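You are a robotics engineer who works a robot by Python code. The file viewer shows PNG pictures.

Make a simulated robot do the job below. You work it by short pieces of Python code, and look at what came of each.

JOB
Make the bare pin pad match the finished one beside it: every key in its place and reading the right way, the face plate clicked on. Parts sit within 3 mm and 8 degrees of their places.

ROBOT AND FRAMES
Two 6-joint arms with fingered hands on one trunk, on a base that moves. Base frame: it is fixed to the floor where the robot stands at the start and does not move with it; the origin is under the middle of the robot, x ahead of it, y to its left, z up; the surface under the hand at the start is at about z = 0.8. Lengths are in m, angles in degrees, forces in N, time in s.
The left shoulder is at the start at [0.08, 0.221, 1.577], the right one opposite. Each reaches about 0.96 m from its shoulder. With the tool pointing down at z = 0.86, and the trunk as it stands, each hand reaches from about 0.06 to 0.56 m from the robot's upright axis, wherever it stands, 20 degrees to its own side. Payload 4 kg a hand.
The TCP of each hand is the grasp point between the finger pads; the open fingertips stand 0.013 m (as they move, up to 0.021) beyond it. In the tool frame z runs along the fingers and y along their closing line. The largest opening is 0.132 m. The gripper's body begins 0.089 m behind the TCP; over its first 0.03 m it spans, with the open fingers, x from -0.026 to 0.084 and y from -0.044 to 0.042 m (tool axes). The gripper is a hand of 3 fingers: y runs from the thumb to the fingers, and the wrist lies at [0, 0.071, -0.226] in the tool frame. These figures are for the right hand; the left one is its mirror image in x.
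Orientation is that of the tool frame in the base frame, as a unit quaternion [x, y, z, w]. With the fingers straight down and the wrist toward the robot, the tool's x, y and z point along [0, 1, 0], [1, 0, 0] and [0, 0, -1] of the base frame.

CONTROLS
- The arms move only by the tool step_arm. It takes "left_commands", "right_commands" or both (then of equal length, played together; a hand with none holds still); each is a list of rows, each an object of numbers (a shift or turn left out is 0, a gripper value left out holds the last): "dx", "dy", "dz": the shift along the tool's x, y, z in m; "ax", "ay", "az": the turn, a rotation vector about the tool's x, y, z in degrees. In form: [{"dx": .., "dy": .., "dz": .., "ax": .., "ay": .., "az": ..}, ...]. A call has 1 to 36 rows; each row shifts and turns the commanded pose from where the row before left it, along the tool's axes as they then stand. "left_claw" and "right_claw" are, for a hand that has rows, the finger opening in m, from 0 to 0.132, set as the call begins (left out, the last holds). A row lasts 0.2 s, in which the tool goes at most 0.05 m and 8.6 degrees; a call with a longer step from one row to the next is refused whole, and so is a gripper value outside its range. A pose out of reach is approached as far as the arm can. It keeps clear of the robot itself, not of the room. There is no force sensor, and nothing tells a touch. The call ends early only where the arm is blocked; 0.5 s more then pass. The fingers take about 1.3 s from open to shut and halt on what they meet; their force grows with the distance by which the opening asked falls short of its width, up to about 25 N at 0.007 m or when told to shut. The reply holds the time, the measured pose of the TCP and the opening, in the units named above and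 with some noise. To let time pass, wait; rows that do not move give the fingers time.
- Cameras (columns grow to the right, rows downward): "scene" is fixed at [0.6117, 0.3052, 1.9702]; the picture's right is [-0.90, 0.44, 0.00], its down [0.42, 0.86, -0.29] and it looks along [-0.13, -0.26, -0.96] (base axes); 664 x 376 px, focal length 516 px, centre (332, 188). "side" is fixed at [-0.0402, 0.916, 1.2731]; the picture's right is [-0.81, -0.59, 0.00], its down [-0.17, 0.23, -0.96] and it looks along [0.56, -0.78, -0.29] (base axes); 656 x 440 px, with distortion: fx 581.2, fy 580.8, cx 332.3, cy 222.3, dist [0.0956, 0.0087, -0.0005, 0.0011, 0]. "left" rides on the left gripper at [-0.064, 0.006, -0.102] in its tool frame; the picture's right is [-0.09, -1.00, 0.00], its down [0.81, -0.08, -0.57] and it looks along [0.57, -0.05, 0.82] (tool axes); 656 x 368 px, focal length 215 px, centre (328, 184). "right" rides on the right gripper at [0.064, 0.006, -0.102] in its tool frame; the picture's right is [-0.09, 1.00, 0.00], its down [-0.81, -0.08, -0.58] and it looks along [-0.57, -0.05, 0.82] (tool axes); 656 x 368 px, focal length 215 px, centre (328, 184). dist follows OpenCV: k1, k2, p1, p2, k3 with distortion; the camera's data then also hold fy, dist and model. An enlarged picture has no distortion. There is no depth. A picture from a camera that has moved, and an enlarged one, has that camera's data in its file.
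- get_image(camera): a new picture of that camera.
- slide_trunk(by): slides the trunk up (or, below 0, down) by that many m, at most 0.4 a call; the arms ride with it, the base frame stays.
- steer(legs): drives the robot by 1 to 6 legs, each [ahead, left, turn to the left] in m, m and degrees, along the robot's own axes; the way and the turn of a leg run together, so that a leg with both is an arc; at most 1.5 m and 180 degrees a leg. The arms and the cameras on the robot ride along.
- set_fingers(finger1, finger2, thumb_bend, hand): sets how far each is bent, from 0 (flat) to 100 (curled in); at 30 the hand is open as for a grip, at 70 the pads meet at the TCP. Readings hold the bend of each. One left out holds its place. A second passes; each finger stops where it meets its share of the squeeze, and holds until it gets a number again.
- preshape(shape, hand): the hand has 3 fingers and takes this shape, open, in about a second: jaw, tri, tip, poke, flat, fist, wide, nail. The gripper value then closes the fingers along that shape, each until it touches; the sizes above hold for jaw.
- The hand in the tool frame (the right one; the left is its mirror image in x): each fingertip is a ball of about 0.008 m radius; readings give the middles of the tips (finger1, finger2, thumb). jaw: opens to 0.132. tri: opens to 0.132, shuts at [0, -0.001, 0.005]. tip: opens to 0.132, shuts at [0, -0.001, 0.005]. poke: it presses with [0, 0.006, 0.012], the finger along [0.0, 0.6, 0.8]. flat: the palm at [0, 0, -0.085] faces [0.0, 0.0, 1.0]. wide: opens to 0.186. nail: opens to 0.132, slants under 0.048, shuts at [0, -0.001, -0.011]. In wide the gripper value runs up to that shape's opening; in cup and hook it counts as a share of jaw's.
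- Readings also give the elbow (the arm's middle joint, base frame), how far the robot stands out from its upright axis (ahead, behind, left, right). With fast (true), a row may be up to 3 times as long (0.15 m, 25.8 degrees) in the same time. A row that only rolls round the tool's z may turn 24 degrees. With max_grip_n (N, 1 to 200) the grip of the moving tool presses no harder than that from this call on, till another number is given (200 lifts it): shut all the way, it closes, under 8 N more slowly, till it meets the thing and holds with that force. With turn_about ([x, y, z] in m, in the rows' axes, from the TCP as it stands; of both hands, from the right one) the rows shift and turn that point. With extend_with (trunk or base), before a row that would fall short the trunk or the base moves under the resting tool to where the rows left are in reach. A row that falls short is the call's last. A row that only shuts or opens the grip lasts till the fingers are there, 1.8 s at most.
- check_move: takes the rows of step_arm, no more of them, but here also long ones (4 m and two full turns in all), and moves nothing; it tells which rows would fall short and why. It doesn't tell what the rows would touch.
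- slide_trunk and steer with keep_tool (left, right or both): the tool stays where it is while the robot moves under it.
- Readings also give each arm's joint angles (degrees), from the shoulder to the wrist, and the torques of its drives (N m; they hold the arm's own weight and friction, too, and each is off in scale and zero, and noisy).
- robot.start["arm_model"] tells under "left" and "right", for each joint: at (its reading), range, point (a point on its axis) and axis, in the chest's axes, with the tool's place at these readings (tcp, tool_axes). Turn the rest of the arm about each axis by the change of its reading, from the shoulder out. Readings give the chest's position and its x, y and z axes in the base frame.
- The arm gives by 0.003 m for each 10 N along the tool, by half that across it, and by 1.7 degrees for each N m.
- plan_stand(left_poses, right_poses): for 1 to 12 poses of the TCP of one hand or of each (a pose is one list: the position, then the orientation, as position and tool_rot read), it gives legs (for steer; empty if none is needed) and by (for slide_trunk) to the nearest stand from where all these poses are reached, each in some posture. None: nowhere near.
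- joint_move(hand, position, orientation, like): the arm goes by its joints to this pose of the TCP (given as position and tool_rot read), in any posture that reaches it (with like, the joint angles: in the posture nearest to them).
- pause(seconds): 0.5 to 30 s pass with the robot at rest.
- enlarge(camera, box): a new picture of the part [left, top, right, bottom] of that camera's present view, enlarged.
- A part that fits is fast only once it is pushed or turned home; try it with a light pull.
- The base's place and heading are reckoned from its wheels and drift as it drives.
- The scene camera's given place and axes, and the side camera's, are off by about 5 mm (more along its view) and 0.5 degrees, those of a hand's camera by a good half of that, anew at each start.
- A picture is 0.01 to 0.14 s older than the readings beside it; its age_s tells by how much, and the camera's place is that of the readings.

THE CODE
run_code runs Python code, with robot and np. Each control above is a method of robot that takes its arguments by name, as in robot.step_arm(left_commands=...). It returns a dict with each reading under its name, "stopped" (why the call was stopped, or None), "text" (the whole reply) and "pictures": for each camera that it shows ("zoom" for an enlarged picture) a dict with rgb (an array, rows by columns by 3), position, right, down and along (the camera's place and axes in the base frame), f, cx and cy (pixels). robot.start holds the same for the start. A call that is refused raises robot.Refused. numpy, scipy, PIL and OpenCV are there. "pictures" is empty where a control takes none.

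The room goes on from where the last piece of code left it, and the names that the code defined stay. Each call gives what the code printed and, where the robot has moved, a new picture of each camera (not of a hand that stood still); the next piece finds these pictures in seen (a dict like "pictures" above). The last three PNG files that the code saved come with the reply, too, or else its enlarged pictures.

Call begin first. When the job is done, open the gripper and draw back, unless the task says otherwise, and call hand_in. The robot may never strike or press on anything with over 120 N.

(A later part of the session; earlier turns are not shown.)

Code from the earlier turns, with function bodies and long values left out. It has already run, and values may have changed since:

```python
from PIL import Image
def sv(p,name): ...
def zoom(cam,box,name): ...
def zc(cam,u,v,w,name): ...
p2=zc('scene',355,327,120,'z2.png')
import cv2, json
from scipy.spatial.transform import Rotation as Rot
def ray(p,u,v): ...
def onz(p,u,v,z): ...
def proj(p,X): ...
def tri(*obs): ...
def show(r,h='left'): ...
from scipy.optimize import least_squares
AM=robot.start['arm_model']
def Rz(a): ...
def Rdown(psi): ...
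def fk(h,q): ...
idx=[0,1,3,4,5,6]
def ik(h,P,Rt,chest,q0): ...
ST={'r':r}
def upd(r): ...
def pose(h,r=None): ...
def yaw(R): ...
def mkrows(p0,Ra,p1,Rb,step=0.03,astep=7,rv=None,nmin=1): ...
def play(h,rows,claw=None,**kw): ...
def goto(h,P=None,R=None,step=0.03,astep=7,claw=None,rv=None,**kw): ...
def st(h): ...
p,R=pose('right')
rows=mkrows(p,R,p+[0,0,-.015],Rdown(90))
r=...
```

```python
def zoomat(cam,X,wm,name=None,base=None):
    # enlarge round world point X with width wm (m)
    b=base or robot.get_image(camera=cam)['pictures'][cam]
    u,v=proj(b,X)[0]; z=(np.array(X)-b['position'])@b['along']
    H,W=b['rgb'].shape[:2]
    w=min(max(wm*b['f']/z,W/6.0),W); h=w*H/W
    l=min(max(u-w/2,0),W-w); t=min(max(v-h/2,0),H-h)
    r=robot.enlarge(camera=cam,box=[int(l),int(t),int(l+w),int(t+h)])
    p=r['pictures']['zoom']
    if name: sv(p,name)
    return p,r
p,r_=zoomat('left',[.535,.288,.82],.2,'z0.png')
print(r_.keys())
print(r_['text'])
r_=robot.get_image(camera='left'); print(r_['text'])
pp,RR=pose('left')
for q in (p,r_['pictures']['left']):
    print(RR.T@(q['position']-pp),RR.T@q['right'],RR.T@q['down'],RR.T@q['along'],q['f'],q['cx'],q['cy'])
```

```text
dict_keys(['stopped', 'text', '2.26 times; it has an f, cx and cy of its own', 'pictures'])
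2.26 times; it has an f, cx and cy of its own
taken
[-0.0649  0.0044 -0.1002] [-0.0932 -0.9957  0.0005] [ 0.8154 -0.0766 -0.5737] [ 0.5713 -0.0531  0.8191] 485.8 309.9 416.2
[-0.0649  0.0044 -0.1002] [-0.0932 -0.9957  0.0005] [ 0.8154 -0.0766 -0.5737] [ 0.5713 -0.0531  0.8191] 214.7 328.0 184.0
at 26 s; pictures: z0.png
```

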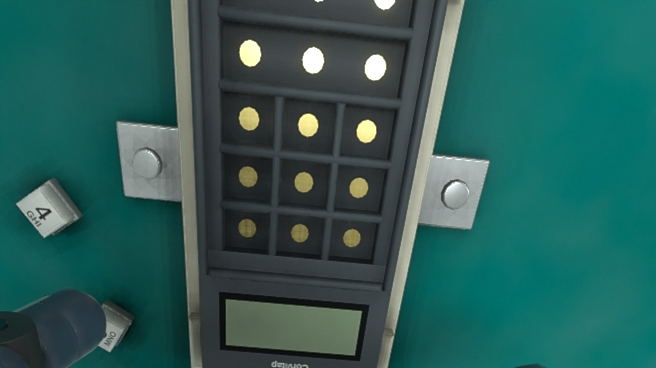

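```python
def img(cam): return robot.get_image(camera=cam)['pictures'][cam]
def dots(p,thr=None):
    a=p['rgb'].astype(float)
    g=(a[...,0]+a[...,1])/2
    m=((g>95)&(a[...,0]>a[...,2]+12)&(a[...,0]>a[...,1]-6))|(g>215)
    n,lab,stt,c=cv2.connectedComponentsWithStats(m.astype(np.uint8))
    out=[]
    for i in range(1,n):
        x,y,w,h,A=stt[i]
        if A>40 and 0.55<A/(w*h)<0.92 and .5<w/h<2 and A<3000: out.append([c[i][0],c[i][1],A])
    return np.array(out)
for i in range(8):
    if i<4: r=upd(robot.pause(seconds=0.5))
    else: r=upd(robot.step_arm(left_commands=[{}]))
    b=img('left'); z=zoom('left',[218,18,438,141],'z0.png')
    d=dots(z); d=d[(d[:,0]>220)&(d[:,0]<450)&(d[:,1]>60)]
    print(r['clock'],r['left_position'],b['position'],r['left_joint angles'],len(d),d[:,:2].mean(0))
```

```text
26.2 [0.5862, 0.2929, 0.8909] [0.5225 0.2793 0.991 ] [0.3, 21.1, 0.0, 69.5, -39.8, -95.3, -84.2] 9 [319.3648 184.189 ]
26.7 [0.5862, 0.2929, 0.8909] [0.5225 0.2793 0.991 ] [0.3, 21.1, 0.0, 69.5, -39.8, -95.3, -84.2] 9 [319.3747 184.3303]
27.2 [0.5862, 0.2929, 0.8909] [0.5225 0.2793 0.991 ] [0.3, 21.1, 0.0, 69.5, -39.8, -95.3, -84.2] 9 [319.3956 184.2356]
27.7 [0.5862, 0.2929, 0.8909] [0.5225 0.2793 0.991 ] [0.3, 21.1, 0.0, 69.5, -39.8, -95.3, -84.2] 9 [319.4003 184.1993]
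28.0 [0.5862, 0.2929, 0.8909] [0.5225 0.2793 0.991 ] [0.3, 21.1, 0.0, 69.5, -39.8, -95.3, -84.2] 9 [319.3463 184.2523]
28.3 [0.5862, 0.2929, 0.8909] [0.5225 0.2793 0.991 ] [0.3, 21.1, 0.0, 69.5, -39.8, -95.3, -84.2] 9 [319.3831 184.2819]
28.6 [0.5862, 0.2929, 0.8909] [0.5225 0.2793 0.991 ] [0.3, 21.1, 0.0, 69.5, -39.8, -95.3, -84.2] 9 [319.3451 184.204 ]
28.9 [0.5862, 0.2929, 0.8909] [0.5225 0.2793 0.991 ] [0.3, 21.1, 0.0, 69.5, -39.8, -95.3, -84.2] 9 [319.3648 184.2455]
at 29 s; pictures: scene, side, z0.png
```

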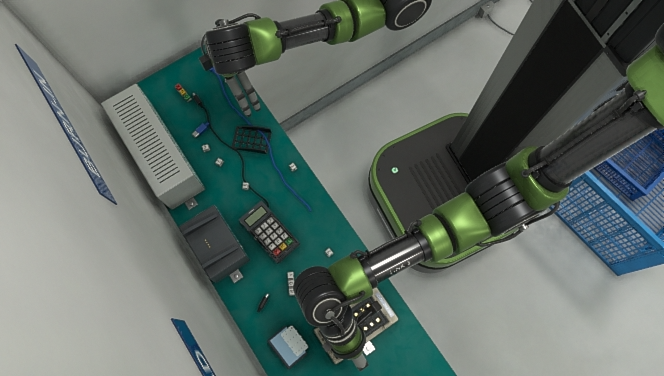

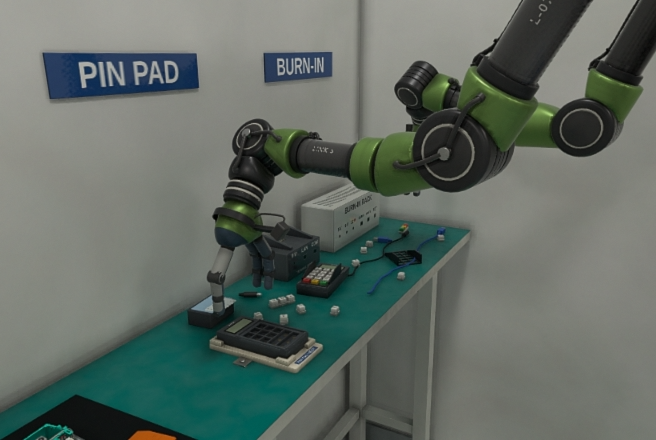

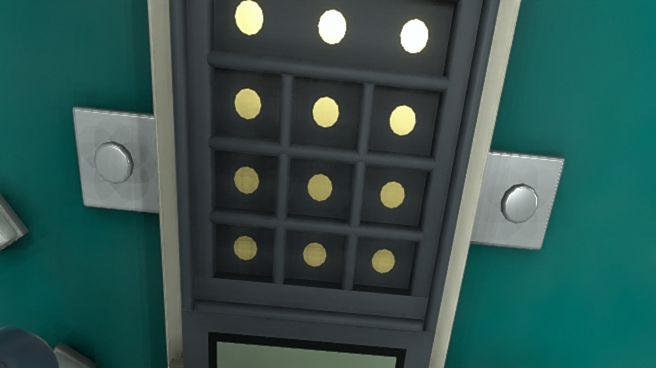

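```python
def Rtilt(psi,ax=0,ay=0): return Rdown(psi)@Rot.from_euler('xy',[ax,ay],degrees=True).as_matrix()
CAL=[]
PC=np.array([.534,.288,.82])
def grab(h,X=PC,wm=.2):
    r=upd(robot.pause(seconds=0.5))
    b=img(h); z,_=zoomat(h,X,wm,base=b)
    return dict(r=r,b=b,z=z,h=h)
poses=[([.55,.29,.89],-82,0,0),([.53,.29,.875],-82,0,0),([.54,.31,.92],-82,0,0),([.54,.27,.88],-110,0,0),([.535,.28,.885],-135,0,0),([.535,.28,.89],-160,0,0),
       ([.535,.29,.89],-120,0,12),([.535,.29,.89],-100,12,0),([.535,.29,.89],-82,-12,0),([.535,.29,.89],-82,0,-12),([.535,.29,.885],-60,0,0),([.535,.29,.885],-82,0,0)]
for P,psi,ax,ay in poses:
    rows=mkrows(*pose('left'),np.array(P),Rtilt(psi,ax,ay))
    t=robot.check_move(left_commands=rows)['text']
    if 'every row is in reach' not in t: print(P,psi,t); continue
    play('left',rows)
    g=grab('left'); CAL.append(g); st('left')
    pp,RR=pose('left'); print('   ',RR.T@(g['b']['position']-pp), len(dots(g['z'])))
def mosaic(ims,name,cols=2,scale=1):
    ims=[np.asarray(i).astype(np.uint8) for i in ims]
    H=max(i.shape[0] for i in ims);W=max(i.shape[1] for i in ims)
    rws=(len(ims)+cols-1)//cols
    M=np.zeros((rws*H,cols*W,3),np.uint8)
    for k,i in enumerate(ims): M[k//cols*H:k//cols*H+i.shape[0],k%cols*W:k%cols*W+i.shape[1]]=i
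    if scale!=1: M=cv2.resize(M,None,fx=scale,fy=scale,interpolation=cv2.INTER_AREA)
    Image.fromarray(M).save(name)
mosaic([g['z']['rgb'] for g in CAL],'m.png',3,.7)
```

```text
left [0.5487 0.2914 0.8899] yaw -82.32 z [ 0.  0. -1.] gap 0.1007 q [0.0, 14.7, 0.0, 78.6, -40.0, -97.3, -86.2] chest [0.0045, 0.0002, 1.4897] t 30.6
    [-0.0636  0.006  -0.1015] 12
left [0.5295 0.2891 0.8759] yaw -81.74 z [-0.002  -0.0001 -1.    ] gap 0.1007 q [-0.1, 11.8, 0.0, 80.0, -39.8, -96.6, -84.8] chest [0.0036, -0.0004, 1.4884] t 32.0
    [-0.0645  0.0042 -0.1013] 15
left [0.5401 0.3104 0.9207] yaw -81.74 z [-0.002  -0.0001 -1.    ] gap 0.1007 q [2.4, 13.5, 0.0, 85.2, -40.6, -100.3, -91.3] chest [0.0038, -0.0003, 1.4884] t 33.5
    [-0.0643  0.0043 -0.1011] 13
left [0.5411 0.2707 0.8805] yaw -110.28 z [ 0.0032 -0.0046 -1.    ] gap 0.1007 q [-2.1, 7.8, 0.0, 85.8, -37.9, -81.1, -106.4] chest [0.0036, -0.0004, 1.4884] t 35.5
    [-0.065   0.0057 -0.1024] 13
left [0.5341 0.2793 0.8819] yaw -135.28 z [-0.0029  0.0034 -1.    ] gap 0.1007 q [1.2, 3.0, 0.0, 92.1, -29.1, -66.6, -131.7] chest [0.0034, -0.0004, 1.4884] t 37.4
    [-0.0656  0.0045 -0.1017] 14
left [0.5342 0.2788 0.8913] yaw -159.64 z [-0.0021  0.0039 -1.    ] gap 0.1007 q [5.0, 0.9, 0.0, 96.0, -11.7, -58.3, -162.1] chest [0.0034, -0.0003, 1.4884] t 39.2
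    [-0.0662  0.0051 -0.1016] 15
left [0.5357 0.2912 0.8898] yaw -120.42 z [ 0.1811 -0.1069 -0.9776] gap 0.1007 q [5.2, -0.5, 0.0, 96.4, -28.2, -64.8, -116.0] chest [0.0033, -0.0003, 1.4884] t 41.5
    [-0.0651  0.0032 -0.1014] 11
left [0.5357 0.2908 0.8885] yaw -99.92 z [ 0.0359  0.2064 -0.9778] gap 0.1007 q [-6.0, 8.4, 0.0, 83.5, -52.0, -87.9, -93.9] chest [0.0037, -0.0006, 1.4884] t 43.4
    [-0.0639  0.0058 -0.1024] 11
left [0.5344 0.2891 0.8915] yaw -81.83 z [ 0.033  -0.2109 -0.977 ] gap 0.1007 q [6.0, 11.6, 0.0, 84.6, -27.8, -96.1, -90.7] chest [0.0038, -0.0002, 1.4884] t 45.6
    [-0.0641  0.0058 -0.1016] 12
left [0.5371 0.2893 0.8907] yaw -82.31 z [-0.2079 -0.022  -0.9779] gap 0.1007 q [0.4, 20.7, 0.0, 69.0, -39.8, -103.6, -91.8] chest [0.0041, -0.0003, 1.4891] t 47.3
    [-0.0652  0.0054 -0.1013] 15
left [0.5323 0.2902 0.8845] yaw -59.87 z [-0.0019 -0.0005 -1.    ] gap 0.1007 q [1.1, 16.7, 0.0, 75.0, -36.6, -109.5, -67.9] chest [0.0038, -0.0002, 1.4891] t 49.1
    [-0.062   0.0066 -0.1017] 11
left [0.5355 0.2907 0.884 ] yaw -81.74 z [-0.0017 -0.0041 -1.    ] gap 0.1007 q [0.2, 12.9, 0.0, 80.2, -39.6, -97.5, -85.8] chest [0.0037, -0.0003, 1.4891] t 51.0
    [-0.0619  0.0046 -0.1016] 15
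at 51 s; pictures: scene, left, side, m.png
```

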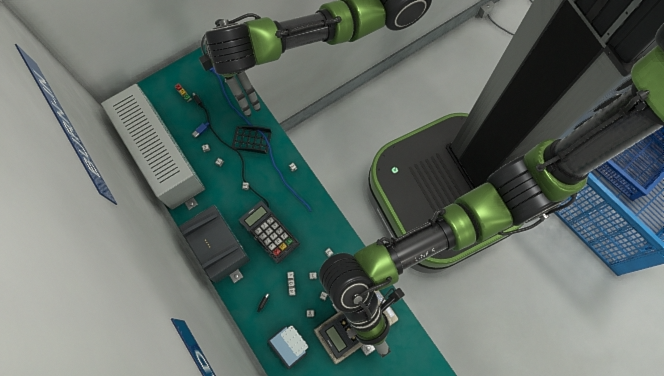

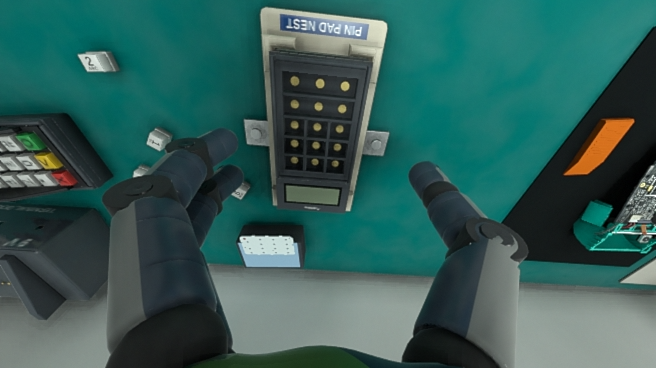

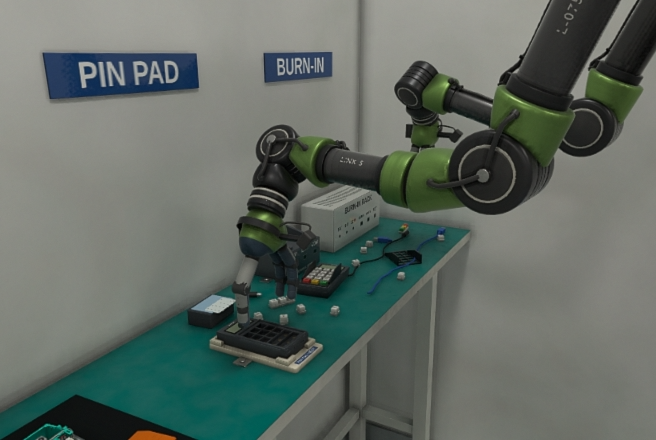

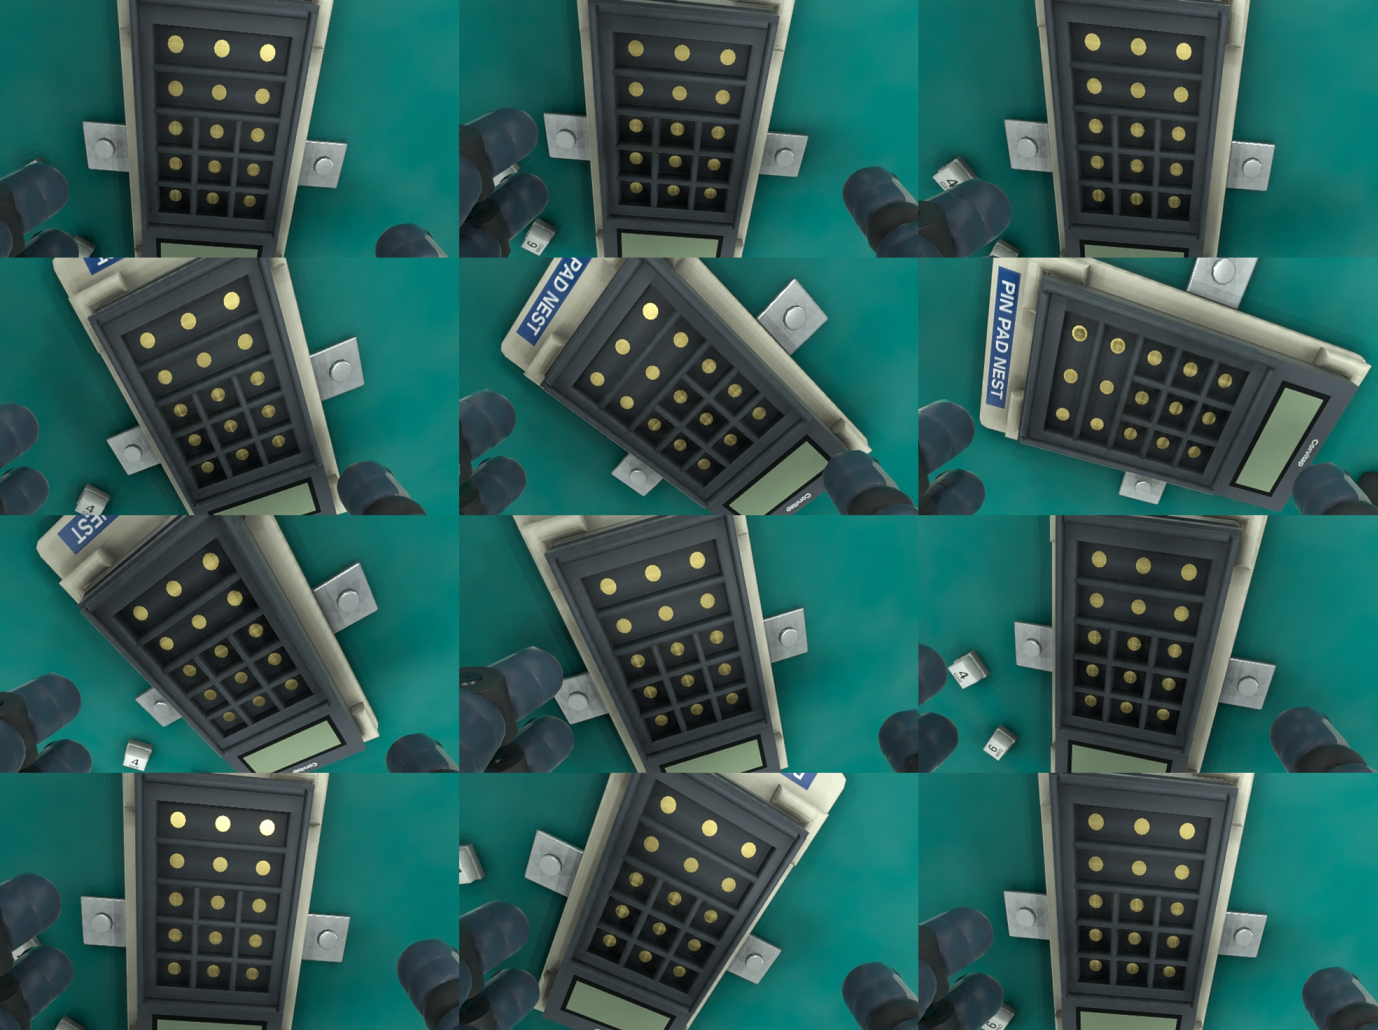

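```python
def dots(p):
    a=cv2.GaussianBlur(p['rgb'].astype(np.float32),(0,0),0.7)
    g=(a[...,0]+a[...,1])/2
    m=((a[...,0]-a[...,2]>14)&(g>60))|(g>200)
    n,lab,stt,c=cv2.connectedComponentsWithStats(m.astype(np.uint8))
    out=[]
    for i in range(1,n):
        x,y,w,h,A=stt[i]
        if not(A>40 and .5<w/h<2 and A<6000): continue
        cn,_=cv2.findContours((lab==i).astype(np.uint8),cv2.RETR_EXTERNAL,cv2.CHAIN_APPROX_NONE)
        cn=cn[0]
        if len(cn)<8: continue
        (ex,ey),(ea,eb),_=cv2.fitEllipse(cn)
        if abs(A/(np.pi*(ea+1)*(eb+1)/4)-1)<.1 and x>0 and y>0 and x+w<m.shape[1] and y+h<m.shape[0]: out.append([c[i][0]+.5,c[i][1]+.5,A])
    return np.array(out)
def grid(g):
    x,y,z,a,pr,pc=g
    U=np.array([np.cos(a),np.sin(a),0]);V=np.array([-np.sin(a),np.cos(a),0])
    return np.array([np.array([x,y,z])+U*(2-i)*pr+V*(1-j)*pc for i in range(5) for j in range(3)])
def camfix(p,m):
    C=np.stack([p['right'],p['down'],p['along']],1)
    C=Rot.from_matrix(C).as_matrix()
    C2=C@Rot.from_rotvec(m[3:6]).as_matrix()
    q=dict(p); q['position']=p['position']+C@m[:3]; q['right'],q['down'],q['along']=C2.T
    return q
g0=np.array([.534,.288,.82,np.radians(7.9),.016,.018])
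obs=[]
for g in CAL:
    d=dots(g['z']); pr=proj(g['z'],grid(g0))
    D=np.linalg.norm(pr[:,None]-d[None,:,:2],axis=2); j=D.argmin(1); ok=D.min(1)<22
    obs.append((np.where(ok)[0],d[j[ok],:2])); print(ok.sum(),np.round((d[j[ok],:2]-pr[ok]).mean(0),1),end=' | ')
def res(x):
    G=grid(x[:6]); return np.concatenate([(proj(camfix(g['z'],x[6:]),G[i])-uv).ravel() for g,(i,uv) in zip(CAL,obs)])
s=least_squares(res,np.r_[g0,np.zeros(6)],x_scale=1e-3,loss='soft_l1')
print('\n',s.x,np.degrees(s.x[3]),np.degrees(s.x[9:]),np.sqrt(np.mean(s.fun**2)))
k=0
for i,uv in obs:
    e=s.fun[k:k+2*len(i)].reshape(-1,2);k+=2*len(i); print(e.mean(0),e.std(0))
```

```text
12 [-19.2   1.6] | 15 [-18.4  -0.6] | 15 [-16.6  -1.3] | 13 [-16.7   9.6] | 15 [-13.4  12.3] | 15 [-9.8 15.5] | 15 [-14.3   9.6] | 14 [-17.9   6.3] | 7 [-20.1  -1.8] | 15 [-18.3  -0.3] | 7 [-19.8  -5.8] | 15 [-18.    3.6] | 
 [ 0.5349  0.2835  0.8189  0.1462  0.0165  0.0185  0.0009 -0.0039 -0.0049 -0.023   0.0036 -0.0066] 8.374516780752431 [-1.3184  0.2074 -0.3753] 1.2387336184493223
[1.2397 0.3785] [0.3912 0.2758]
[-0.0975  0.7859] [0.2553 0.4665]
[-0.6228  0.478 ] [0.4815 0.4631]
[-1.6355 -0.9617] [0.4821 0.6412]
[-0.4711  0.4176] [0.3377 0.3122]
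[ 1.8385 -0.2102] [0.2815 0.4064]
[-0.5434 -0.1033] [0.3994 0.3916]
[ 0.8403 -0.5639] [0.26   0.1679]
[2.4613 0.5943] [0.3578 0.3996]
[-0.6247 -0.0376] [0.3972 0.67  ]
[3.5262 1.3376] [0.2587 0.2542]
[-0.4546 -2.7535] [0.4871 0.599 ]
at 51 s; pictures: none, as the robot has not moved
```

```python
d=dots(p2); pr=proj(p2,grid(g0)); D=np.linalg.norm(pr[:,None]-d[None,:,:2],axis=2); j=D.argmin(1); ok=D.min(1)<12
for zz in (.815,.82,.825):
    f=lambda x:(proj(p2,grid([x[0],x[1],zz,*x[2:]])[ok])-d[j[ok],:2]).ravel()
    s2=least_squares(f,[.534,.288,.14,.016,.018],x_scale=1e-3); print(ok.sum(),zz,s2.x*1000,np.degrees(s2.x[2]),np.std(s2.fun))
obs=[]
for g in CAL:
    d=dots(g['z']); pr=proj(camfix(g['z'],s.x[6:]),grid(s.x[:6]))
    D=np.linalg.norm(pr[:,None]-d[None,:,:2],axis=2); j=D.argmin(1); ok=D.min(1)<8
    obs.append((np.where(ok)[0],d[j[ok],:2]))
def pnp(p,G,uv,m0=np.zeros(6)):
    f=lambda m:(proj(camfix(p,m),G)-uv).ravel()
    s=least_squares(f,m0,x_scale=1e-3,loss='soft_l1',f_scale=.5); return camfix(p,s.x),np.std(s.fun),s.x
for pitch in [(.016,.018),(.0165,.0185)]:
  G=grid([.5349,.2835,.82,.1462,*pitch])
  for g,(i,uv) in zip(CAL,obs):
    q,e,m=pnp(g['z'],G[i],uv); print(len(i),round(e,2),m[:3]*1000,np.degrees(m[3:]))
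```

```text
15 0.815 [533.5252 288.3202 139.2451  16.0944  18.1581] 7.978156350771789 0.1952878529279255
15 0.82 [533.8636 288.3932 139.2451  16.0247  18.0795] 7.978156358470441 0.19528785292794124
15 0.825 [534.2019 288.4663 139.2451  15.9551  18.0009] 7.978156357688759 0.19528785292795828
15 0.08 [ 0.8501 -1.7651 -1.548 ] [-0.489   0.2367 -0.0818]
15 0.07 [ 0.5677 -1.4462 -0.7358] [-0.5159  0.1872 -0.1469]
15 0.07 [-0.1473 -0.5446 -1.043 ] [-0.2584  0.2613 -0.1962]
15 0.07 [ 0.7078 -2.2493  0.6022] [-0.3556  0.1449 -0.0887]
15 0.09 [ 0.0947 -0.1127 -0.917 ] [-0.03    0.4023 -0.171 ]
15 0.07 [ 2.0564 -1.3161 -0.06  ] [-0.2891  0.0025 -0.2339]
15 0.07 [ 0.0227 -0.1272 -0.8405] [ 0.0129  0.3027 -0.1049]
15 0.08 [ 0.8582 -0.936  -1.0318] [-0.2245  0.1974 -0.2415]
15 0.09 [ 1.7456 -1.4126 -0.4901] [-0.446   0.1546 -0.0531]
15 0.08 [ 0.9126 -1.1228  0.8137] [-0.2731  0.0354 -0.1893]
15 0.06 [ 2.3183 -0.6602 -1.1053] [-0.3065  0.0587 -0.1816]
15 0.08 [ 0.5857 -2.1683 -2.0165] [-0.4398  0.1762 -0.2146]
15 0.1 [ 1.0448 -1.263  -6.8624] [-0.8592  0.2282 -0.0948]
15 0.09 [ 0.8508 -1.4791 -5.7547] [-0.8306  0.1801 -0.1601]
15 0.09 [-0.0123  0.116  -7.3749] [-0.6676  0.4192 -0.143 ]
15 0.1 [-0.2949 -1.746  -4.3476] [-0.6193  0.3518  0.0242]
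15 0.11 [-1.2008  1.371  -5.9721] [ 0.0455  0.7566 -0.0053]
15 0.09 [ 1.3254  1.3303 -5.2056] [ 0.085   0.2069 -0.1351]
15 0.08 [-0.6602  1.3408 -5.9877] [-0.0434  0.5522  0.0542]
15 0.1 [ 1.1303 -0.6795 -6.3352] [-0.5444  0.3144 -0.2466]
15 0.11 [ 1.2007 -1.2114 -5.9292] [-0.7817  0.2333  0.0315]
15 0.12 [ 1.2353 -1.462  -4.785 ] [-0.6749  0.0202 -0.2096]
15 0.08 [ 3.4766 -0.0933 -6.2364] [-0.5355 -0.1978 -0.3121]
15 0.11 [ 0.8253 -1.9817 -7.244 ] [-0.7854  0.1773 -0.2239]
at 51 s; pictures: none, as the robot has not moved
```

```python
GP=grid([0,0,0,0,.016,.018])   # pad frame: x = up the pad (to display), y = to its left, z up; origin at key 8's dot
def T(R,p): M=np.eye(4);M[:3,:3]=R;M[:3,3]=p;return M
def Tcam(p): return T(Rot.from_matrix(np.stack([p['right'],p['down'],p['along']],1)).as_matrix(),p['position'])
def withT(p,M):
    q=dict(p);q['position']=M[:3,3].copy();q['right'],q['down'],q['along']=M[:3,:3].T.copy();return q
inv=np.linalg.inv
def Tv(v): return T(Rot.from_rotvec(v[3:6]).as_matrix(),v[:3])
def vT(M): return np.r_[M[:3,3],Rot.from_matrix(M[:3,:3]).as_rotvec()]
Twp0=T(Rz(8.2),[.5349,.2835,.82])
for g,(i,uv) in zip(CAL,obs):
    q,e,m=pnp(withT(g['z'],inv(Twp0)@Tcam(g['z'])),GP[i],uv); g['Tpc']=Tcam(q)
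    pp,RR=pose('left',g['r']); g['Twt']=T(RR,pp)
Rn=Rot.from_matrix(np.array([[-0.0932,-0.9957,0.0005],[0.8154,-0.0766,-0.5737],[0.5713,-0.0531,0.8191]]).T).as_matrix()
TtcN=T(Rn,[-.064,.006,-.102])
def fkT(h,r):
    p,R,_=fk(h,r[h+'_joint angles']); Rc=Rot.from_matrix(np.array(r['chest axes']).T).as_matrix()
    return T(Rc@Rot.from_matrix(R).as_matrix(),np.array(r['chest position'])+Rc@p)
for name,fT in [('tcp',lambda g:g['Twt']),('cam',lambda g:Tcam(g['b'])@inv(TtcN)),('fk',lambda g:fkT('left',g['r']))]:
    def res2(x,full=False):
        Twp=T(Rz(np.degrees(x[3])),x[:3]); Ttc=TtcN@Tv(x[4:])
        E=np.array([vT(inv(fT(g))@Twp@g['Tpc']@inv(Ttc)) for g in CAL])
        if full: return E
        return np.r_[(E*[1/.0008,1/.0008,1/.0008,1/.003,1/.003,1/.003]).ravel(),x[4:7]/.003,x[7:]/.006]
    s3=least_squares(res2,np.r_[.5349,.2835,.82,.143,np.zeros(6)],x_scale=1e-3)
    E=res2(s3.x,True)
    print(name,s3.x[:3],np.degrees(s3.x[3]),(TtcN@Tv(s3.x[4:]))[:3,3],np.degrees(s3.x[7:]),'std mm',E[:,:3].std(0)*1000,np.degrees(E[:,3:].std(0)))
    print(np.round(E[:,:3].T*1000,1))
```

```text
tcp [0.5341 0.2822 0.8208] 8.235826097150015 [-0.0663  0.0054 -0.1023] [-0.425   0.0754  0.0466] std mm [0.615  0.616  0.8262] [0.0892 0.1379 0.0783]
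[[-0.5 -0.5 -0.  -0.8  0.  -0.3  0.2  0.3 -0.  -0.7  1.5  0.7]
 [ 0.8 -0.6  0.1  1.1  0.  -0.8 -0.9  0.7 -0.3  0.1 -0.3 -0.1]
 [-0.4  0.2 -0.1  1.  -0.7  0.6 -0.2 -1.4  0.4  1.8 -0.7 -0.7]]
cam [0.5352 0.2839 0.8214] 8.060976348252105 [-0.0652  0.0045 -0.1033] [-0.2951  0.0001  0.0953] std mm [0.5041 0.5382 0.7256] [0.0894 0.1569 0.0694]
[[-0.5  0.3  0.6 -0.2 -0.1 -0.4  0.4 -0.1  0.2  0.7  0.3 -1.2]
 [ 0.   0.3  0.9  0.2  0.2 -0.9  0.4 -0.4 -0.5  0.2 -1.   0.5]
 [-0.6 -0.1 -0.6  1.6 -0.5  0.6 -0.3 -0.2  0.1  1.2 -0.6 -0.7]]
fk [0.5315 0.2819 0.8227] 8.20225313051765 [-0.0657  0.0047 -0.1024] [-0.2481  0.0418  0.0071] std mm [0.4605 0.3677 0.7906] [0.1398 0.1313 0.0298]
[[-1.   0.   0.4  0.9  0.3 -0.3 -0.   0.  -0.6  0.1 -0.1  0.2]
 [ 0.7  0.   0.1 -0.5 -0.   0.3 -0.7 -0.3 -0.2  0.3  0.1  0. ]
 [ 1.3 -0.6 -0.8 -0.9 -0.5  0.3 -1.1 -0.  -0.2  1.1  0.9  0.6]]
at 51 s; pictures: none, as the robot has not moved
```

```python
HE={'left':TtcN@Tv(np.r_[0,0,0,np.radians([-.33,.04,.05])])}
HE['left'][:3,3]=[-.0657,.005,-.1026]
Twp=T(Rz(8.15),[.5345,.283,.821])
HEN={'left':TtcN}
def app(M,X): return np.asarray(X)@M[:3,:3].T+M[:3,3]
def avgT(Ms,w=None):
    w=np.ones(len(Ms)) if w is None else np.array(w,float); w=w/w.sum()
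    return T(Rot.from_matrix([M[:3,:3] for M in Ms]).mean(w).as_matrix(),sum(wi*M[:3,3] for wi,M in zip(w,Ms)))
class View:
    def __init__(s,h,usedots=True,idxs=None):
        s.h=h; s.r=ST['r']; s.b=img(h)
        pp,RR=pose(h); s.Ttool_read=avgT([T(RR,pp),Tcam(s.b)@inv(HEN[h])])
        s.Tc=s.Ttool_read@HE[h]; s.n=0
        if usedots: s.fit(idxs)
        s.Tt=s.Tc@inv(HE[h]); s.full=withT(s.b,s.Tc)
    def z(s,X,wm,name=None):
        p,_=zoomat(s.h,X,wm,name,base=withT(s.b,s.Tc)); return withT(p,s.Tc)
    def fit(s,idxs):
        z=s.z(Twp[:3,3],.19); G=app(Twp,GP); d=dots(z); s.zd=z
        if len(d)<4: return
        pr=proj(z,G); D=np.linalg.norm(pr[:,None]-d[None,:,:2],axis=2); j=D.argmin(1); ok=D.min(1)<14
        if idxs is not None: ok&=np.isin(np.arange(15),idxs)
        if ok.sum()<3: return
        def f(m): return np.r_[(proj(camfix(z,m),G[ok])-d[j[ok],:2]).ravel()/.1,m[:3]/.001,m[3:]/.003]
        q=least_squares(f,np.zeros(6),x_scale=1e-3,loss='soft_l1',f_scale=1.5)
        s.Tc=Tcam(camfix(z,q.x)); s.n=int(ok.sum()); s.err=np.std(q.fun[:-6])*.1; s.zd=withT(z,s.Tc)
def ortho(p,F,z,xr,yr,res=1e-4):
    # top view in frame F (x up, y to the left), at height z of F
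    xs=np.arange(xr[1],xr[0],-res); ys=np.arange(yr[1],yr[0],-res)
    X,Y=np.meshgrid(xs,ys,indexing='ij'); P=app(F,np.stack([X.ravel(),Y.ravel(),np.full(X.size,z)],1))
    uv=proj(p,P).reshape(*X.shape,2).astype(np.float32)-.5
    return cv2.remap(np.ascontiguousarray(p['rgb']).astype(np.uint8),uv[...,0],uv[...,1],cv2.INTER_CUBIC)
def up(a,k=2): return cv2.resize(np.asarray(a).astype(np.uint8),None,fx=k,fy=k,interpolation=cv2.INTER_CUBIC)
K4=np.array([.583,.198,.808])
goto('left',[.585,.215,.875],Rdown(-82),claw=0.12); upd(robot.pause(seconds=.5))
V1=View('left'); print(V1.n,V1.err,V1.Tt[:3,3],V1.Ttool_read[:3,3]); a1=V1.z(K4,.05); w1=V1.z(app(Twp,[.016,0,0]),.08)
goto('left',[.555,.215,.875],Rdown(-160)); upd(robot.pause(seconds=.5))
V2=View('left'); print(V2.n,V2.Tt[:3,3],V2.Ttool_read[:3,3]); a2=V2.z(K4,.05); w2=V2.z(app(Twp,[.016,0,0]),.08)
mosaic([a1['rgb'],a2['rgb'],w1['rgb'],w2['rgb']],'m.png')
```

```text
15 0.04828894017861086 [0.5898 0.2144 0.8752] [0.5883 0.214  0.8753]
10 [0.5545 0.2164 0.8742] [0.5544 0.2166 0.8744]
at 56 s; pictures: scene, left, side, m.png
```

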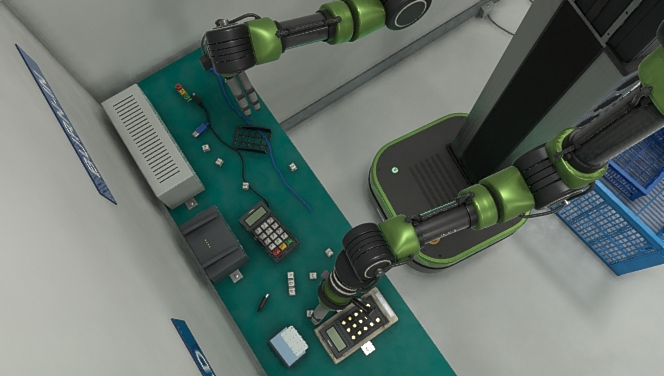

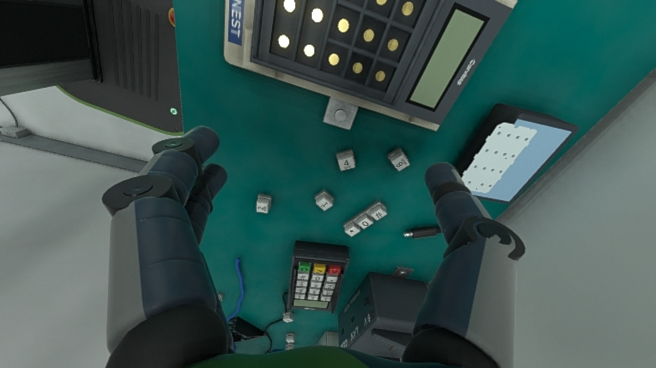

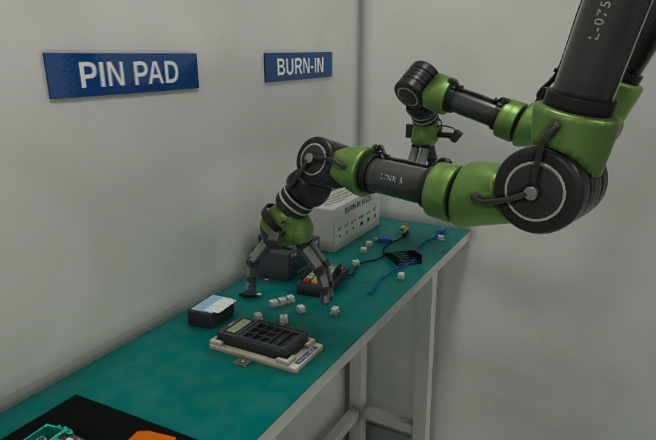

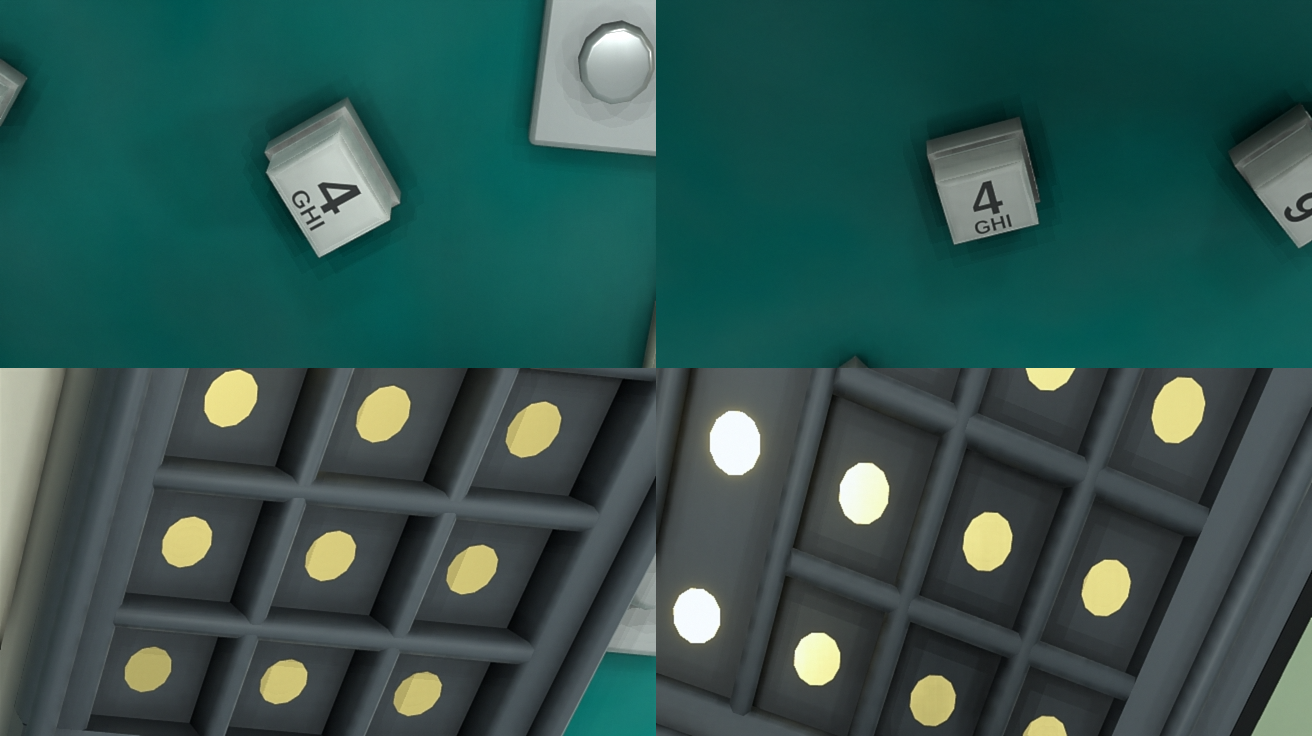

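```python
c={}
for n,(u1,v1,u2,v2) in dict(bl=(267,171,298,244),br=(320,257,383,223),tr=(390,220,366,160),tl=(338,133,280,181)).items():
    c[n],e=tri((a1,u1,v1),(a2,u2,v2)); print(n,c[n],e)
print(np.linalg.norm(c['bl']-c['br']),np.linalg.norm(c['tr']-c['br']))
def gridimg(a,x0,y0,k,step=10):
    a=a.copy()
    for x in range(0,a.shape[1],step*k):
        cv2.line(a,(x,0),(x,8),(255,255,0),1)
        if (x//k)%20==0: cv2.putText(a,str(x0+x//k),(x+1,20),0,.4,(255,255,0),1)
    for y in range(0,a.shape[0],step*k):
        cv2.line(a,(0,y),(8,y),(255,255,0),1)
        if (y//k)%20==0: cv2.putText(a,str(y0+y//k),(10,y+4),0,.4,(255,255,0),1)
    return a
def crop(p,x0,y0,w,h,k=4,gain=1):
    a=np.clip(p['rgb'][y0:y0+h,x0:x0+w].astype(float)*gain,0,255)
    return gridimg(up(a,k),x0,y0,k)
mosaic([crop(a1,250,90,170,180),crop(a2,240,90,170,180,gain=1.3)],'m.png')
o=[np.clip(ortho(w,Twp,z,(-.005,.045),(-.035,.035))*1.8,0,255) for z in (0,.006) for w in (w1,w2)]
mosaic(o,'m2.png')
```

```text
bl [0.5816 0.1895 0.8124] [0.0001, 0.0001]
br [0.5913 0.1982 0.8125] [0.0001, 0.0001]
tr [0.5841 0.2063 0.8125] [0.0001, 0.0001]
tl [0.5747 0.1975 0.8116] [0.0002, 0.0002]
0.013076648677452148 0.010908003409704414
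at 56 s; pictures: m.png, m2.png
```

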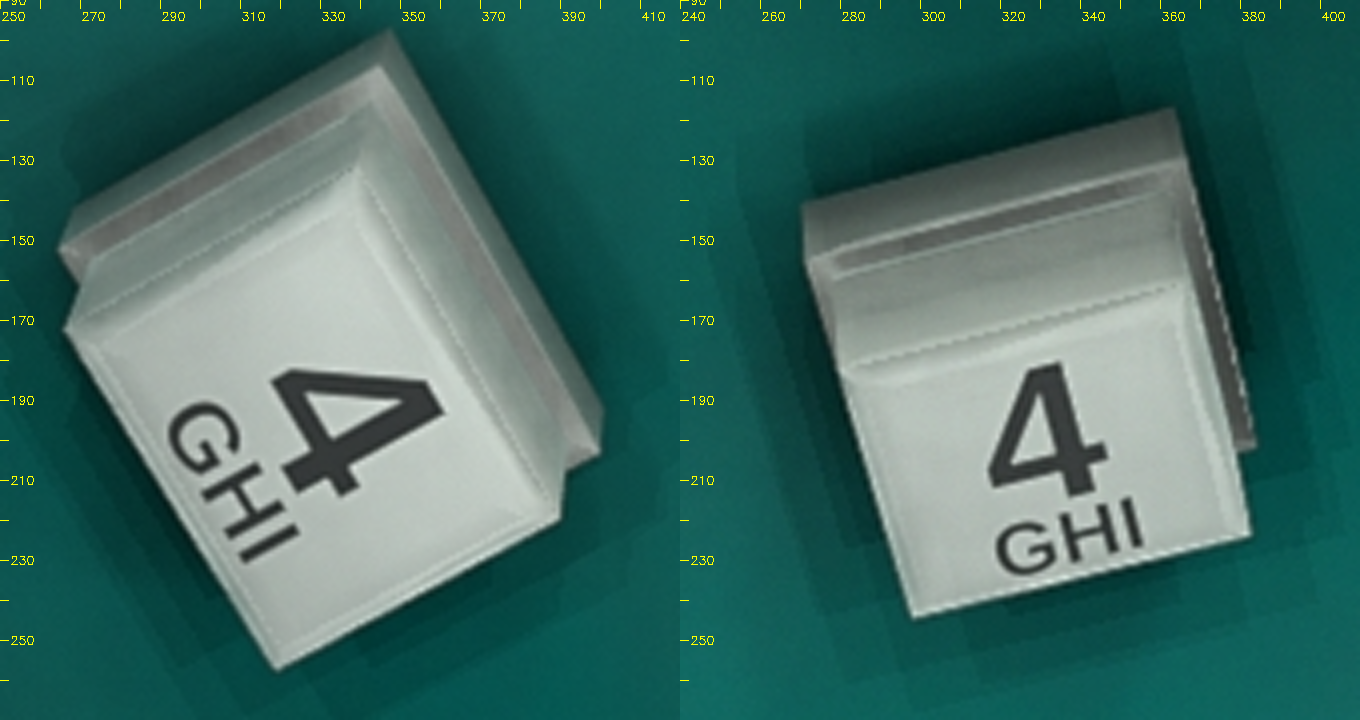

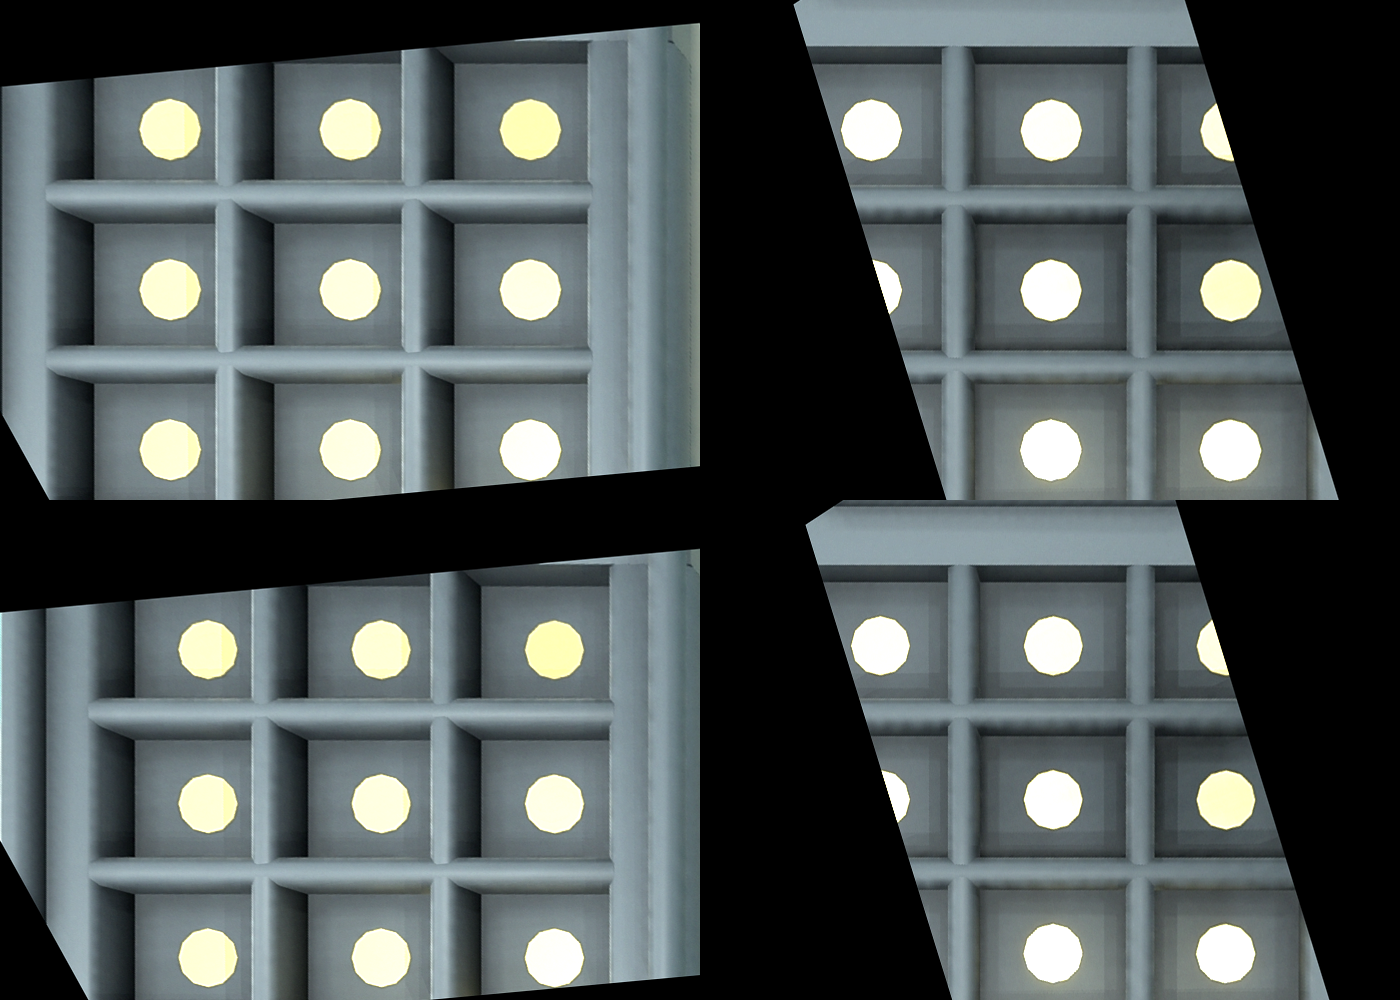

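```python
ft_tl,e=tri((a1,345,106),(a2,271,155)); print(ft_tl,e)
ft_tr,e=tri((a1,400.5,203),(a2,366.5,129)); print(ft_tr,e)
fb_tl,e=tri((a1,347.5,97),(a2,270.5,141)); print(fb_tl,e)
fb_tr,e=tri((a1,401,193),(a2,363.5,117)); print(fb_tr,e)
zt=(ft_tl[2]+ft_tr[2])/2
print('flange w',np.linalg.norm(ft_tl-ft_tr),np.linalg.norm(fb_tl-fb_tr),'h',np.linalg.norm(onz(a1,264.5,152,zt)-onz(a1,345,106,zt)),np.linalg.norm(onz(a2,384,201,zt)-onz(a2,366.5,129,zt)))
# well depth: outer wall on the left: top edge vs floor edge
Pi=inv(Twp)
for z in (.005,.006,.007):
    print(z,app(Pi,onz(w1,598,145,Twp[2,3]+z)),app(Pi,onz(w1,533,280,Twp[2,3]+z)),app(Pi,onz(w1,137,190,Twp[2,3]+z)))
print(app(Pi,onz(w1,552,161,Twp[2,3])),app(Pi,onz(w1,506,260,Twp[2,3])))
ms=[V1.z(app(Twp,X),.05)['rgb'] for X in ([.044,-.03,.006],[-.04,-.03,.006],[.044,.03,.006],[-.04,.03,.006])]
```

```text
[0.5733 0.1977 0.8048] [0.0, 0.0]
[0.5843 0.2075 0.8045] [0.0, 0.0]
[0.5733 0.1977 0.8002] [0.0, 0.0]
[0.5842 0.2075 0.8005] [0.0, 0.0]
flange w 0.014756357981748222 0.014628364540845377 h 0.012610400193809847 0.012798107867000268
0.005 [0.0073 0.0266 0.005 ] [0.0234 0.0266 0.005 ] [ 0.0172 -0.0253  0.005 ]
0.006 [0.0071 0.0259 0.006 ] [0.0231 0.0259 0.006 ] [ 0.0169 -0.0257  0.006 ]
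0.007 [0.0069 0.0252 0.007 ] [0.0228 0.0252 0.007 ] [ 0.0167 -0.0261  0.007 ]
[0.0105 0.0255 0.    ] [0.0226 0.0255 0.    ]
at 56 s; pictures: 138_zoom.png, 139_zoom.png, 140_zoom.png
```

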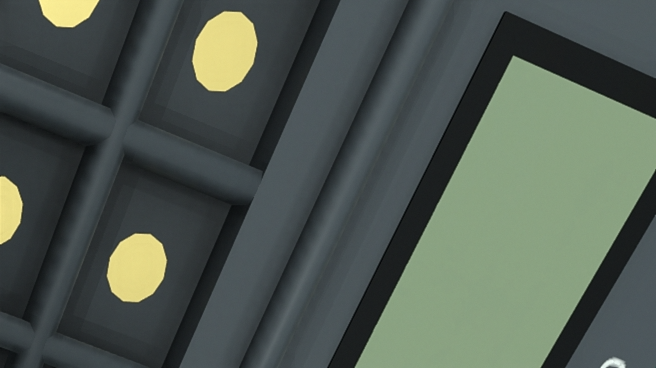

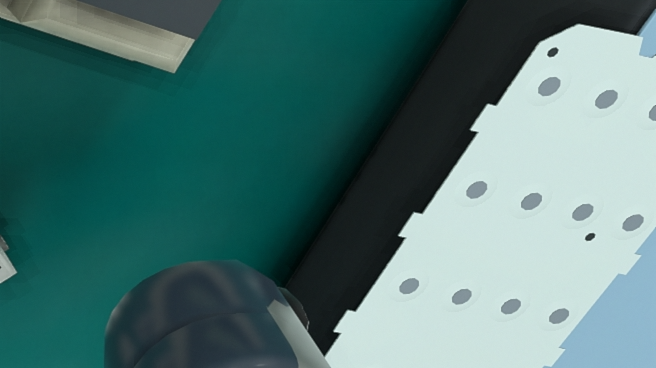

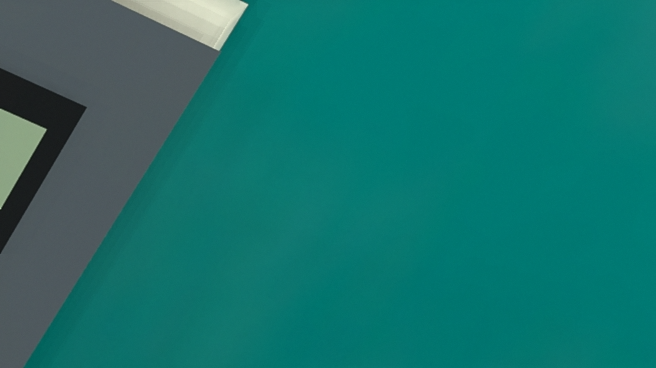

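```python
goto('left',[.55,.285,.875],Rdown(-82),claw=0.10); upd(robot.pause(seconds=.5))
def rel(h,dw=(0,0,0),dyaw=0,n=1,claw=None,R=None,tail=0,**kw):
    # relative move in base axes
    p,Ra=pose(h) if R is None else (np.zeros(3),R)
    rows=mkrows(p,Ra,p+np.array(dw,float),Rz(dyaw)@Ra,nmin=n)+[{}]*tail
    return play(h,rows,claw,**kw)
V=View('left'); prev=V.Tt
print(V.n,V.Tt[:3,3],yaw(V.Tt[:3,:3]),V.Tt[:3,2])
for d in [(0,0,0),(.0005,0,0),(.0005,0,0),(-.0005,0,0),(-.0005,0,0),(0,.0005,0),(0,.0005,0),(0,-.0005,0),(0,-.0005,0),(0,0,-.0005),(0,0,-.0005),(0,0,-.005),(0,0,-.005),(0,0,.011),(.0002,0,0),(0,.0002,0)]:
    rel('left',d); V=View('left'); a=V.Tt
    upd(robot.pause(seconds=.7)); V=View('left')
    print(np.array(d)*1000,np.round((a[:3,3]-prev[:3,3])*1000,2),np.round((V.Tt[:3,3]-prev[:3,3])*1000,2),round(yaw(V.Tt[:3,:3]),2),np.round((V.Ttool_read[:3,3]-V.Tt[:3,3])*1000,1),ST['r']['clock']); prev=V.Tt
sv(V.zd,'z0.png')
```

```text
15 [0.5474 0.2842 0.876 ] -82.3712957217552 [ 0.0057 -0.0023 -1.    ]
[0 0 0] [ 0.02 -0.02  0.08] [-0.02  0.02  0.03] -82.4 [0.3 0.  0. ] 60.7
[0.5 0.  0. ] [-0.05  0.24 -0.65] [ 0.07  0.4  -0.75] -82.39 [ 0.5 -0.7 -0.2] 62.0
[0.5 0.  0. ] [1.01 0.45 0.51] [0.8  0.59 0.5 ] -82.39 [ 0.2 -0.7 -0.1] 63.5
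[-0.5  0.   0. ] [-0.09 -0.01  0.03] [-0.02  0.    0.04] -82.38 [ 0.2 -0.7 -0.1] 64.4
[-0.5  0.   0. ] [-1.2  -0.43 -0.29] [-1.3  -0.58 -0.24] -82.39 [-0.1 -0.6 -1.2] 66.0
[0.  0.5 0. ] [ 0.01 -0.03 -0.02] [ 0.07 -0.05  0.01] -82.39 [-0.2 -0.6 -1.2] 66.9
[0.  0.5 0. ] [0.43 1.1  0.25] [0.58 1.42 0.27] -82.4 [ 0.7 -0.1 -0.1] 68.2
[ 0.  -0.5  0. ] [ 0.27 -0.64 -0.68] [ 0.53 -0.28 -0.48] -82.38 [ 0.2  0.2 -0.2] 69.4
[ 0.  -0.5  0. ] [-0.19 -0.31  0.22] [-0.34 -0.42  0.21] -82.4 [ 0.1  0.2 -0.3] 70.7
[ 0.   0.  -0.5] [ 0.    0.27 -0.62] [ 0.14  0.42 -0.75] -82.38 [ 0.1  0.2 -0.2] 71.9
[ 0.   0.  -0.5] [-0.03  0.01 -0.01] [-0.09 -0.04  0.  ] -82.37 [ 0.2  0.2 -0.3] 72.8
[ 0.  0. -5.] [ 0.64 -0.91 -5.04] [ 0.65 -0.88 -5.14] -82.38 [-0.6  0.4  0. ] 74.2
[ 0.  0. -5.] [ 0.07  0.52 -6.09] [ 0.08  0.54 -6.2 ] -82.38 [-0.4  0.  -0. ] 75.6
[ 0.  0. 11.] [-0.42 -0.32 10.71] [-0.15 -0.22 10.95] -82.37 [-0.2 -0.  -0. ] 77.0
[0.2 0.  0. ] [ 0.05  0.05 -0.01] [ 0.04 -0.03 -0.02] -82.38 [-0.2 -0.1 -0.1] 78.0
[0.  0.2 0. ] [-0.03  0.01  0.02] [-0.01 -0.   -0.  ] -82.38 [-0.2 -0.1 -0.1] 79.0
at 79 s; pictures: scene, left, side, z0.png
```

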